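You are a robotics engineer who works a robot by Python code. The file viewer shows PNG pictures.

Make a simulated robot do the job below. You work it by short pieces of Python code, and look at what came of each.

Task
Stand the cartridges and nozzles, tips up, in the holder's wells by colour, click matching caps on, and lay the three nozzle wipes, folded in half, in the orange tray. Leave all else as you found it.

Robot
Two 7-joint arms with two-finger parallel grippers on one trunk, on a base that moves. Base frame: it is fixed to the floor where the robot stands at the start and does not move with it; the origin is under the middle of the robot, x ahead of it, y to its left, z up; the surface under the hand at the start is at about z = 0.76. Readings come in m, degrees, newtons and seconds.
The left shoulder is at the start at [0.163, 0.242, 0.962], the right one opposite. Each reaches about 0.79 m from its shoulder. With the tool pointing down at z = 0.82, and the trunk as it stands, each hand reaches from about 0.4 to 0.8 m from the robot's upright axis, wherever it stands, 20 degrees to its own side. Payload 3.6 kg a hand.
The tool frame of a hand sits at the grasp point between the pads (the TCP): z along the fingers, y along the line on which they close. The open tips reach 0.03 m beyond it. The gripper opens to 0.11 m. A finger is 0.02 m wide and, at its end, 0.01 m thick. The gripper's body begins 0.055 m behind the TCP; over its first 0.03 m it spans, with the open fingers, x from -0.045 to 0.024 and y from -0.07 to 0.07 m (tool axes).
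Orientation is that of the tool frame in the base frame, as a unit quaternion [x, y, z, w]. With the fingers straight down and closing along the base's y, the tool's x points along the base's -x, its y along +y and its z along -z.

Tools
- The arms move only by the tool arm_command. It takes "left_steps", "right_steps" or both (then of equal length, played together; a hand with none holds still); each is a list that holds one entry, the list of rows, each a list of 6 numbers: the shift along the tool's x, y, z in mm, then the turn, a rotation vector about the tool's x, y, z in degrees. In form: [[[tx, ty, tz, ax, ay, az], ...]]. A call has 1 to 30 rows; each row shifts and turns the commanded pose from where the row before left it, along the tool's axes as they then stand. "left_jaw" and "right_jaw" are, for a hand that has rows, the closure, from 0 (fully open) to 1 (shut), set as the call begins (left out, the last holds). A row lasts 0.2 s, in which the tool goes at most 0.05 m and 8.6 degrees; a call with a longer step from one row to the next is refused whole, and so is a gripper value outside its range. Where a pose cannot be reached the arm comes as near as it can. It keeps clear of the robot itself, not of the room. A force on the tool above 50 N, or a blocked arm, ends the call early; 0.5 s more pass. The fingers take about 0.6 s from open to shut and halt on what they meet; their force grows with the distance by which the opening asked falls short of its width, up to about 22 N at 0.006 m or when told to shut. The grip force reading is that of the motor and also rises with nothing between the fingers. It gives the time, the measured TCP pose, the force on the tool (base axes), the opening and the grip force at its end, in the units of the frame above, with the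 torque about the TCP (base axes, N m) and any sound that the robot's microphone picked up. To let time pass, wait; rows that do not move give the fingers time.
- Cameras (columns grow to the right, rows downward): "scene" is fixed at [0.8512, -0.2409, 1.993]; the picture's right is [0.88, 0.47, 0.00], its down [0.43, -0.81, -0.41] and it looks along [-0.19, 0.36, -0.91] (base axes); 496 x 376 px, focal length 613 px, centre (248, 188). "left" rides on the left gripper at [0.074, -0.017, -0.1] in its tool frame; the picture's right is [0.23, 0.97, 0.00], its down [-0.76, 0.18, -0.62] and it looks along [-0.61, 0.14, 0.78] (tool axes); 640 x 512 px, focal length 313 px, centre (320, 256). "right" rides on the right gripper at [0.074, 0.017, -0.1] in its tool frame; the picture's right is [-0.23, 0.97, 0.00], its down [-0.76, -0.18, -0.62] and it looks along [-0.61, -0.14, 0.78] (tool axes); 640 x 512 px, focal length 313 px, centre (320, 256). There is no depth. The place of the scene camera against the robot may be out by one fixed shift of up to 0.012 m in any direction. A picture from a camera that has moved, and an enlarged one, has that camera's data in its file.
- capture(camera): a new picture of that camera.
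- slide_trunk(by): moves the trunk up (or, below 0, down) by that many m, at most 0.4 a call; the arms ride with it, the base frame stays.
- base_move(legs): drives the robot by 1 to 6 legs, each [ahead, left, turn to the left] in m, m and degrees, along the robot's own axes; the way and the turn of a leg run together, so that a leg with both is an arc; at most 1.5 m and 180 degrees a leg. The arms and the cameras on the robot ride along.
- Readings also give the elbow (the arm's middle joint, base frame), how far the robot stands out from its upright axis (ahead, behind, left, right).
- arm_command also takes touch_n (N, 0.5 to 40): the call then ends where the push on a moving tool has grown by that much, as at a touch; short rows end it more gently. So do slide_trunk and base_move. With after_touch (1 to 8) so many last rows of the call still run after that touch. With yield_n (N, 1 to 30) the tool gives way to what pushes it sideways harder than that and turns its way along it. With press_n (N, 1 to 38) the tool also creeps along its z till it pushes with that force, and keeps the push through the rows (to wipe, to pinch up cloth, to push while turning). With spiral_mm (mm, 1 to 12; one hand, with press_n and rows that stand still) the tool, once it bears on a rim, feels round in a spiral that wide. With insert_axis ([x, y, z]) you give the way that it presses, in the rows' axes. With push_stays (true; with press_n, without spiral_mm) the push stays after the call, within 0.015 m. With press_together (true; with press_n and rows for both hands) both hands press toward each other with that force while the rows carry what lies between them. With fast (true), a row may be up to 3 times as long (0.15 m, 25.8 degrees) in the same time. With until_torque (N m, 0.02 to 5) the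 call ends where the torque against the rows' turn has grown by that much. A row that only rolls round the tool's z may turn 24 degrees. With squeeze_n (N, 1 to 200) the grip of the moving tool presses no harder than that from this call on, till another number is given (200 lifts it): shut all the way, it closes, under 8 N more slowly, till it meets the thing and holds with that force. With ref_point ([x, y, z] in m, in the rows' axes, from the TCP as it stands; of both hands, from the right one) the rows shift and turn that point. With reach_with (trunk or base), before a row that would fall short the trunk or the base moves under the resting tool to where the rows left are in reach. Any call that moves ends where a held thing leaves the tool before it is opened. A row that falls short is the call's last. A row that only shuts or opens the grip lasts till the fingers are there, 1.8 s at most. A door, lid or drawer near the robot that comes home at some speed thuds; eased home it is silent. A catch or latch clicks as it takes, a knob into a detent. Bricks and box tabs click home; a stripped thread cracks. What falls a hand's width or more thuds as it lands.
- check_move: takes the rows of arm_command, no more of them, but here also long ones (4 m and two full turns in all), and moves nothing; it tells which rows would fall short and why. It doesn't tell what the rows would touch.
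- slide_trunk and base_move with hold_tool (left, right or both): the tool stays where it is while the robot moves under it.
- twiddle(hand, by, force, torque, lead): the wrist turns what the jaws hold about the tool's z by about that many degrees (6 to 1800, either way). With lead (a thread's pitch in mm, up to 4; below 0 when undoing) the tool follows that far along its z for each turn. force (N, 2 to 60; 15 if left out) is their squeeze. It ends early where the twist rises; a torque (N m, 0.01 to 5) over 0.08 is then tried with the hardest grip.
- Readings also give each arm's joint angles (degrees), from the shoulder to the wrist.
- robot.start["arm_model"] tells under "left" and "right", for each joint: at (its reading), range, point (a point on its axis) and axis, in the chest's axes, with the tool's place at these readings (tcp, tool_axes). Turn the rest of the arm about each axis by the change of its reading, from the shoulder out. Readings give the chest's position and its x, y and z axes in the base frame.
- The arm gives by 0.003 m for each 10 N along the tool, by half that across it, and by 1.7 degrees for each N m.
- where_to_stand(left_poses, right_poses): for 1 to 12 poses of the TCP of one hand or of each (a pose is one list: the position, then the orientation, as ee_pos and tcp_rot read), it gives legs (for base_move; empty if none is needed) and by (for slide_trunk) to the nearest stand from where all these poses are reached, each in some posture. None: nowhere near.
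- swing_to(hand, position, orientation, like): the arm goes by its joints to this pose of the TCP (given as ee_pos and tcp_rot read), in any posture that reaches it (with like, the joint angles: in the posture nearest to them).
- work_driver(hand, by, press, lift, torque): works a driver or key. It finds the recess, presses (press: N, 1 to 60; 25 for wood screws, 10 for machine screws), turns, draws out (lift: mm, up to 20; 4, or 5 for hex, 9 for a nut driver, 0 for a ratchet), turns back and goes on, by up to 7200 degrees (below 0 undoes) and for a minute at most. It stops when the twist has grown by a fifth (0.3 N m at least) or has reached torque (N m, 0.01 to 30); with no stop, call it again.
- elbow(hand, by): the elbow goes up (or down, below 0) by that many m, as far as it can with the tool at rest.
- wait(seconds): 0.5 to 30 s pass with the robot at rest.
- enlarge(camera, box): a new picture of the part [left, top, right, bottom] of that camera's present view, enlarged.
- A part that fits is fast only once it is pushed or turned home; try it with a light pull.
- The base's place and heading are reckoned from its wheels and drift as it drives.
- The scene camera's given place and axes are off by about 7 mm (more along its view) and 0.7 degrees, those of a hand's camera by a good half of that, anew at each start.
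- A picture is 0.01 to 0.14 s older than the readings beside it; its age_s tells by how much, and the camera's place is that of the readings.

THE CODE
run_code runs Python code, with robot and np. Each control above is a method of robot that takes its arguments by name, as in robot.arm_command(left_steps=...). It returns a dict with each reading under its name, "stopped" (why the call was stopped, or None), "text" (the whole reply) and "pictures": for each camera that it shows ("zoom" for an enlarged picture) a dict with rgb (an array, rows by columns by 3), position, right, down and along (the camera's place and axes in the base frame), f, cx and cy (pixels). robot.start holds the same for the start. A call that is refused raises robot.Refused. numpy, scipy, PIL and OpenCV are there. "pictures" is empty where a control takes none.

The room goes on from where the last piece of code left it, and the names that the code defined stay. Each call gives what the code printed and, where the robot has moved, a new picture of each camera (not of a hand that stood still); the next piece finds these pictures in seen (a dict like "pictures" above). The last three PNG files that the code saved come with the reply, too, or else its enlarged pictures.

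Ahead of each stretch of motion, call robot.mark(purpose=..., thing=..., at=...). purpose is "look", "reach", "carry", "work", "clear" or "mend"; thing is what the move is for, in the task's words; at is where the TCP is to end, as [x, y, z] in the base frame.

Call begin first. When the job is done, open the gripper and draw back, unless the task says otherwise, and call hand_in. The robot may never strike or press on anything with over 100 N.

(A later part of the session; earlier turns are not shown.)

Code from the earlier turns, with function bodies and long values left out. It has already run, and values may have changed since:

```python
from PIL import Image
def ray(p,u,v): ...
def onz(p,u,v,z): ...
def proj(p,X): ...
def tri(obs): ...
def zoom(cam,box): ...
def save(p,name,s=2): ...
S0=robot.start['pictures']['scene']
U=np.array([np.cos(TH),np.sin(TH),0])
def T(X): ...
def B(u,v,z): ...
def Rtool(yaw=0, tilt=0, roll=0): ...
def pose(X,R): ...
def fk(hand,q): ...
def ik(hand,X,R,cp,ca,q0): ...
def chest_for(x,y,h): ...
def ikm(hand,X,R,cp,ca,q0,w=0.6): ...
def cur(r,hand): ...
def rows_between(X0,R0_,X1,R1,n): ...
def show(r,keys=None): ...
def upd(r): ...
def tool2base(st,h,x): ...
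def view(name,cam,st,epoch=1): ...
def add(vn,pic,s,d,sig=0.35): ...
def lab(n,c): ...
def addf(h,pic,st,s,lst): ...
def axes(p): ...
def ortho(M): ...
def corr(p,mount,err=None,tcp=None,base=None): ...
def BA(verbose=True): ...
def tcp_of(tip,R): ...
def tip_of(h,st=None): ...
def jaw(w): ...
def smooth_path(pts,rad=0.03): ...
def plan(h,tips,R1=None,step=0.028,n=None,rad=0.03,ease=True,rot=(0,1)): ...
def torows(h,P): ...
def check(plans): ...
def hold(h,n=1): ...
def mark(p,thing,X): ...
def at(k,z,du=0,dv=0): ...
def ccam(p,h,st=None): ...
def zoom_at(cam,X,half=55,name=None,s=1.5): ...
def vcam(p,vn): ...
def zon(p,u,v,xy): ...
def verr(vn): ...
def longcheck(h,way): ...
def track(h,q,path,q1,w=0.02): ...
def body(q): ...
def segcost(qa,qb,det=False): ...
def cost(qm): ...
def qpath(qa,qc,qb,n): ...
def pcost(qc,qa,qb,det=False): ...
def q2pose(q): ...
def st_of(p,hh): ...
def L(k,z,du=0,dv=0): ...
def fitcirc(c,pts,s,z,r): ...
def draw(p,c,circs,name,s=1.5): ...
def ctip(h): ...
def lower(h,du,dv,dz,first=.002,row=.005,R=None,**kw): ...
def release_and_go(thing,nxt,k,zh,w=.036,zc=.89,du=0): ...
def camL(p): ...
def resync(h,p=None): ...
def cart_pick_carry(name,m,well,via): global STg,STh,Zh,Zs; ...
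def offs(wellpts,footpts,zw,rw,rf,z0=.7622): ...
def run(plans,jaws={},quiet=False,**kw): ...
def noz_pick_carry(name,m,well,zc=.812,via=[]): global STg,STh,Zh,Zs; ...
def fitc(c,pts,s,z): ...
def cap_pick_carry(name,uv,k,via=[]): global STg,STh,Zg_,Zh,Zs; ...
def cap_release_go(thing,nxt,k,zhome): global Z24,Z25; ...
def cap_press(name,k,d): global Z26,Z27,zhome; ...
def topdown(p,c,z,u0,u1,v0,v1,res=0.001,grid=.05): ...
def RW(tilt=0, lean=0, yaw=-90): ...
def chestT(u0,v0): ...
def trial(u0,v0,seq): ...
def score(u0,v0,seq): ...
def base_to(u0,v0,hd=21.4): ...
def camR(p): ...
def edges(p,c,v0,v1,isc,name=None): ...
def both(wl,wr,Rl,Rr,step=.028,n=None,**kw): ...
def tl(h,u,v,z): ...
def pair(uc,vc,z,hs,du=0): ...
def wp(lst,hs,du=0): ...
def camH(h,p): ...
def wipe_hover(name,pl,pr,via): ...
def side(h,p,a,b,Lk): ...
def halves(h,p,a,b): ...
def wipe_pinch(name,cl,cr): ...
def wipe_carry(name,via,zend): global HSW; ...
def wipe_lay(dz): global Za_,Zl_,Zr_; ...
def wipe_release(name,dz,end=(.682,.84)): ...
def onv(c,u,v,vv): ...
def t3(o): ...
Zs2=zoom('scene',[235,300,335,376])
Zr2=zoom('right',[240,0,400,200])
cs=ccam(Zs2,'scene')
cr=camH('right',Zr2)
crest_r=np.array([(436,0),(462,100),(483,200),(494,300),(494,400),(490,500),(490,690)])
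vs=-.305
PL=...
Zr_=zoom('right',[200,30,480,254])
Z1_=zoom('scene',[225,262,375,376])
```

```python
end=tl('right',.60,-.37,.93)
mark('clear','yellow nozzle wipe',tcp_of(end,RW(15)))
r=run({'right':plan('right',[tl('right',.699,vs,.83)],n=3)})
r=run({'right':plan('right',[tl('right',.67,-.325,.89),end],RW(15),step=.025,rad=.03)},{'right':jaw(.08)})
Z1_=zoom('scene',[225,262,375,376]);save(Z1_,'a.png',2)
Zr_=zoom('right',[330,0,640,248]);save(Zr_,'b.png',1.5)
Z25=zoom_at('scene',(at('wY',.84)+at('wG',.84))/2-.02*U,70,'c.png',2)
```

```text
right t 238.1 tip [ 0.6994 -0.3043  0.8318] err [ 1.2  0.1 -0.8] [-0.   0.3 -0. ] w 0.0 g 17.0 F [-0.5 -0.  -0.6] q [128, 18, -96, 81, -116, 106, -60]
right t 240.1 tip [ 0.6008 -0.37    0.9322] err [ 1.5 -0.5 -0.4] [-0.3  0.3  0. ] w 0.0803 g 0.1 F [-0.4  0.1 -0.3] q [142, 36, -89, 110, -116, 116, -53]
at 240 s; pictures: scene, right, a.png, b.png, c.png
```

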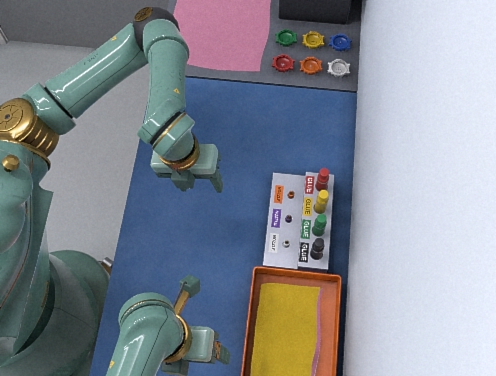

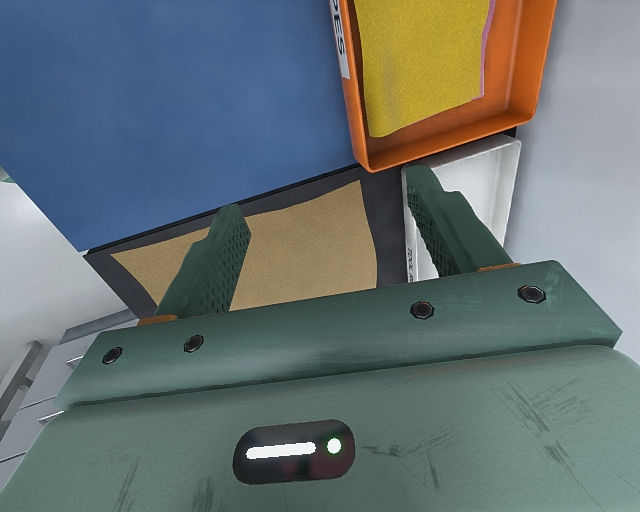

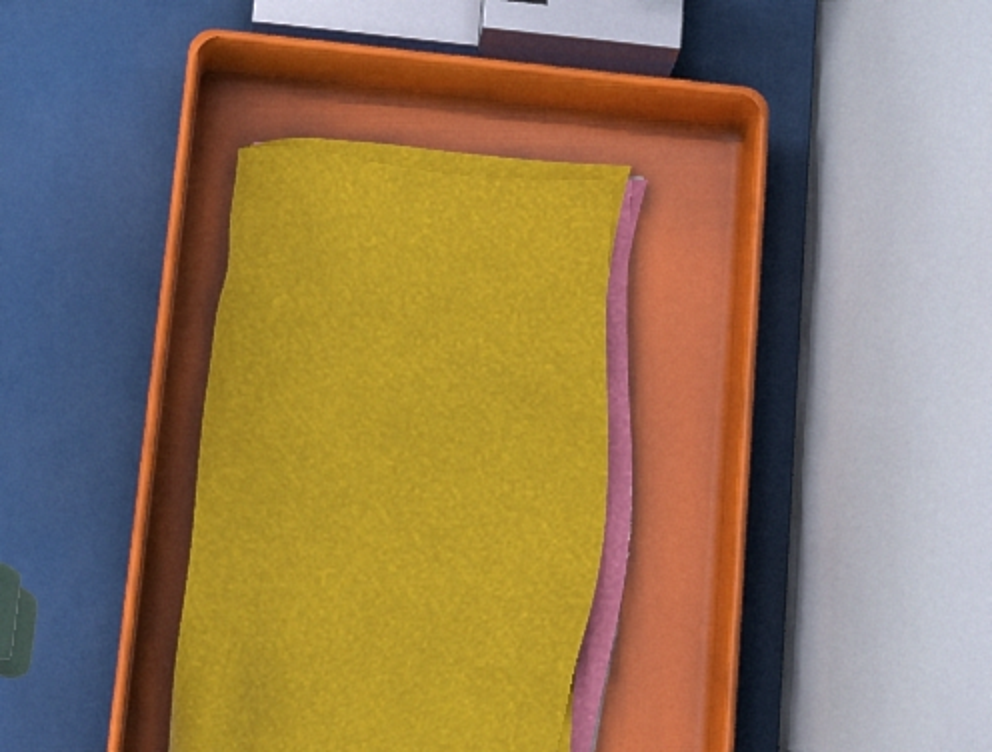

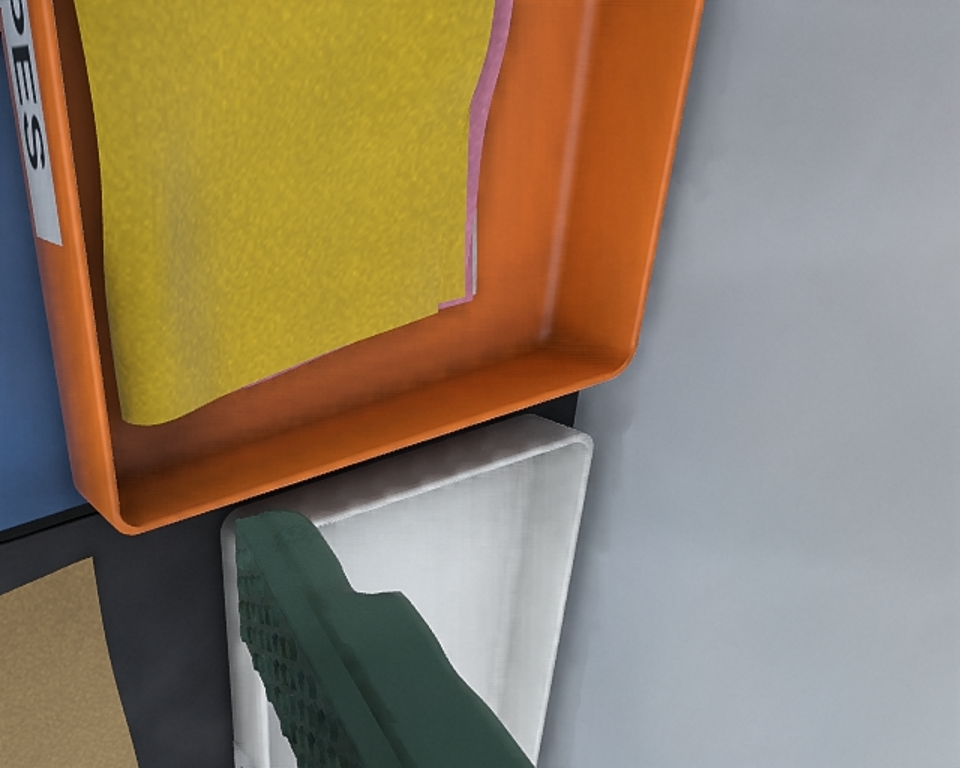

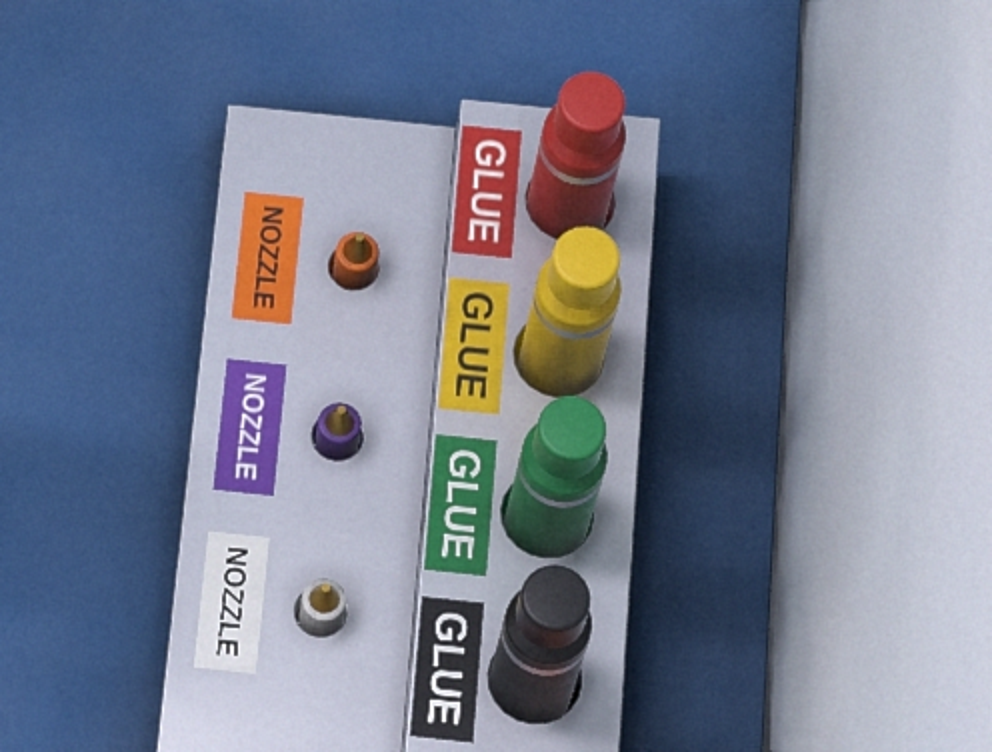

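```python
Zr4=zoom('right',[410,50,520,138]);save(Zr4,'a.png',1.5)
cr=camH('right',Zr_);cs=ccam(Z1_,'scene')
print('right end: upper',T(onz(cr,438/1.5,312/1.5,.769)),'lower',T(onz(cr,466/1.5,297/1.5,.768)),'pink',T(onz(cr,473/1.5,300/1.5,.767)),'fold',T(onz(cr,122/1.5,420/1.5,.778)))
print('left end: corner',T(onz(cs,630/2,166/2,.768)),'fold',T(onz(cs,239/2,148/2,.769)),'mid fold',T(onz(cs,196/2,480/2,.772)),'mid edge',T(onz(cs,607/2,510/2,.769)))
Zn=zoom('scene',[120,0,370,190]);save(Zn,'b.png',2)
Sn=robot.capture(camera='scene')['pictures']['scene']
Image.fromarray(np.hstack([S0['rgb'][:,150:380],Sn['rgb'][:,150:380]]).astype(np.uint8)).resize((920,752),Image.BICUBIC).save('c.png')
```

```text
right end: upper [ 0.7956 -0.4004  0.769 ] lower [ 0.8061 -0.3988  0.768 ] pink [ 0.8095 -0.4008  0.767 ] fold [ 0.6828 -0.3996  0.778 ]
left end: corner [ 0.8047 -0.1837  0.768 ] fold [ 0.6854 -0.1924  0.769 ] mid fold [ 0.684  -0.2944  0.772 ] mid edge [ 0.8053 -0.2883  0.769 ]
at 240 s; pictures: a.png, b.png, c.png
```

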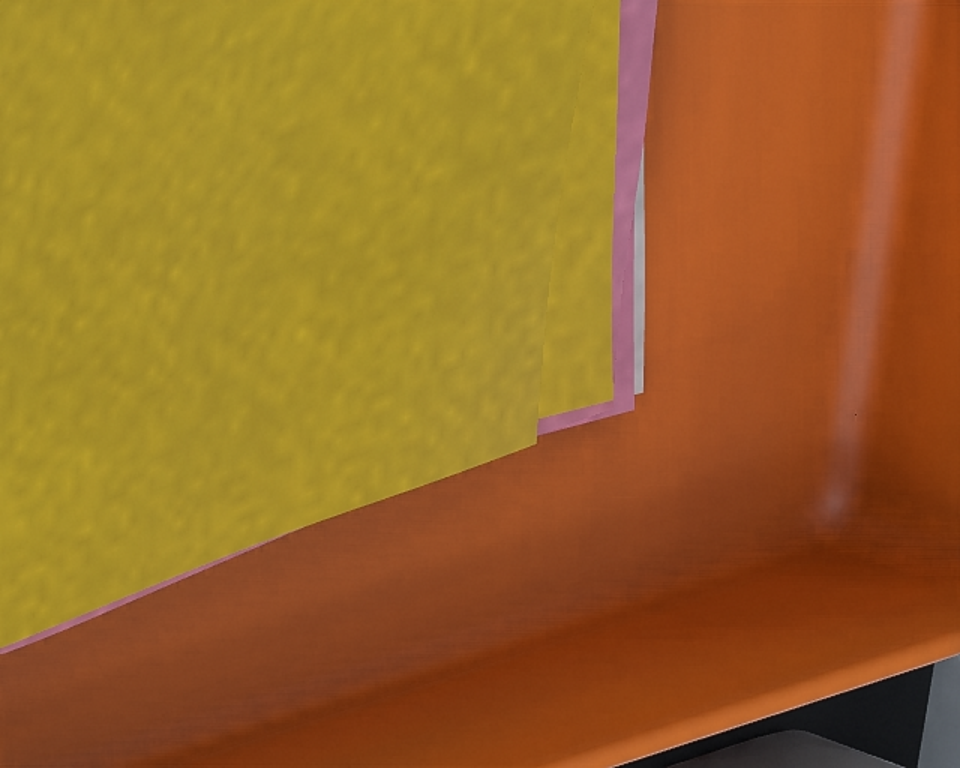

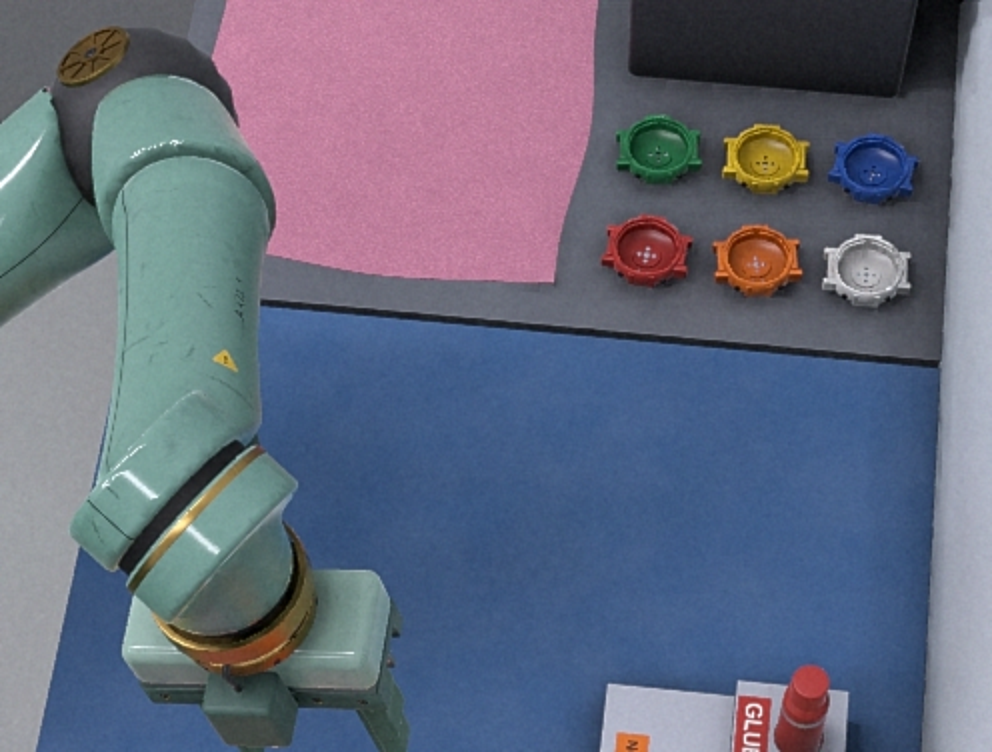

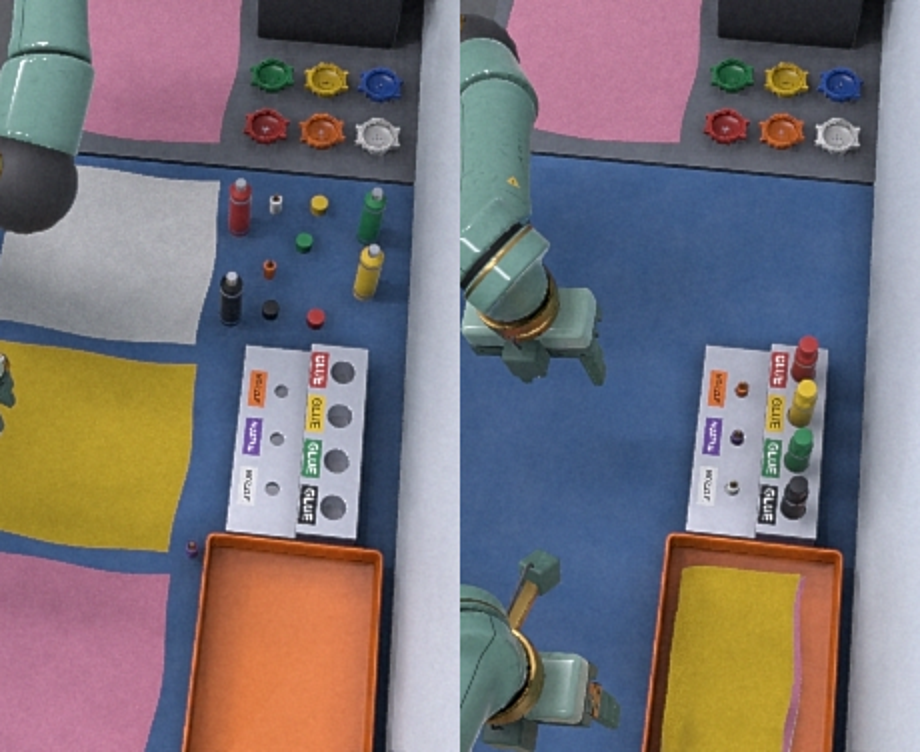

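Request:
hand_in()

```text
Handed in.
```

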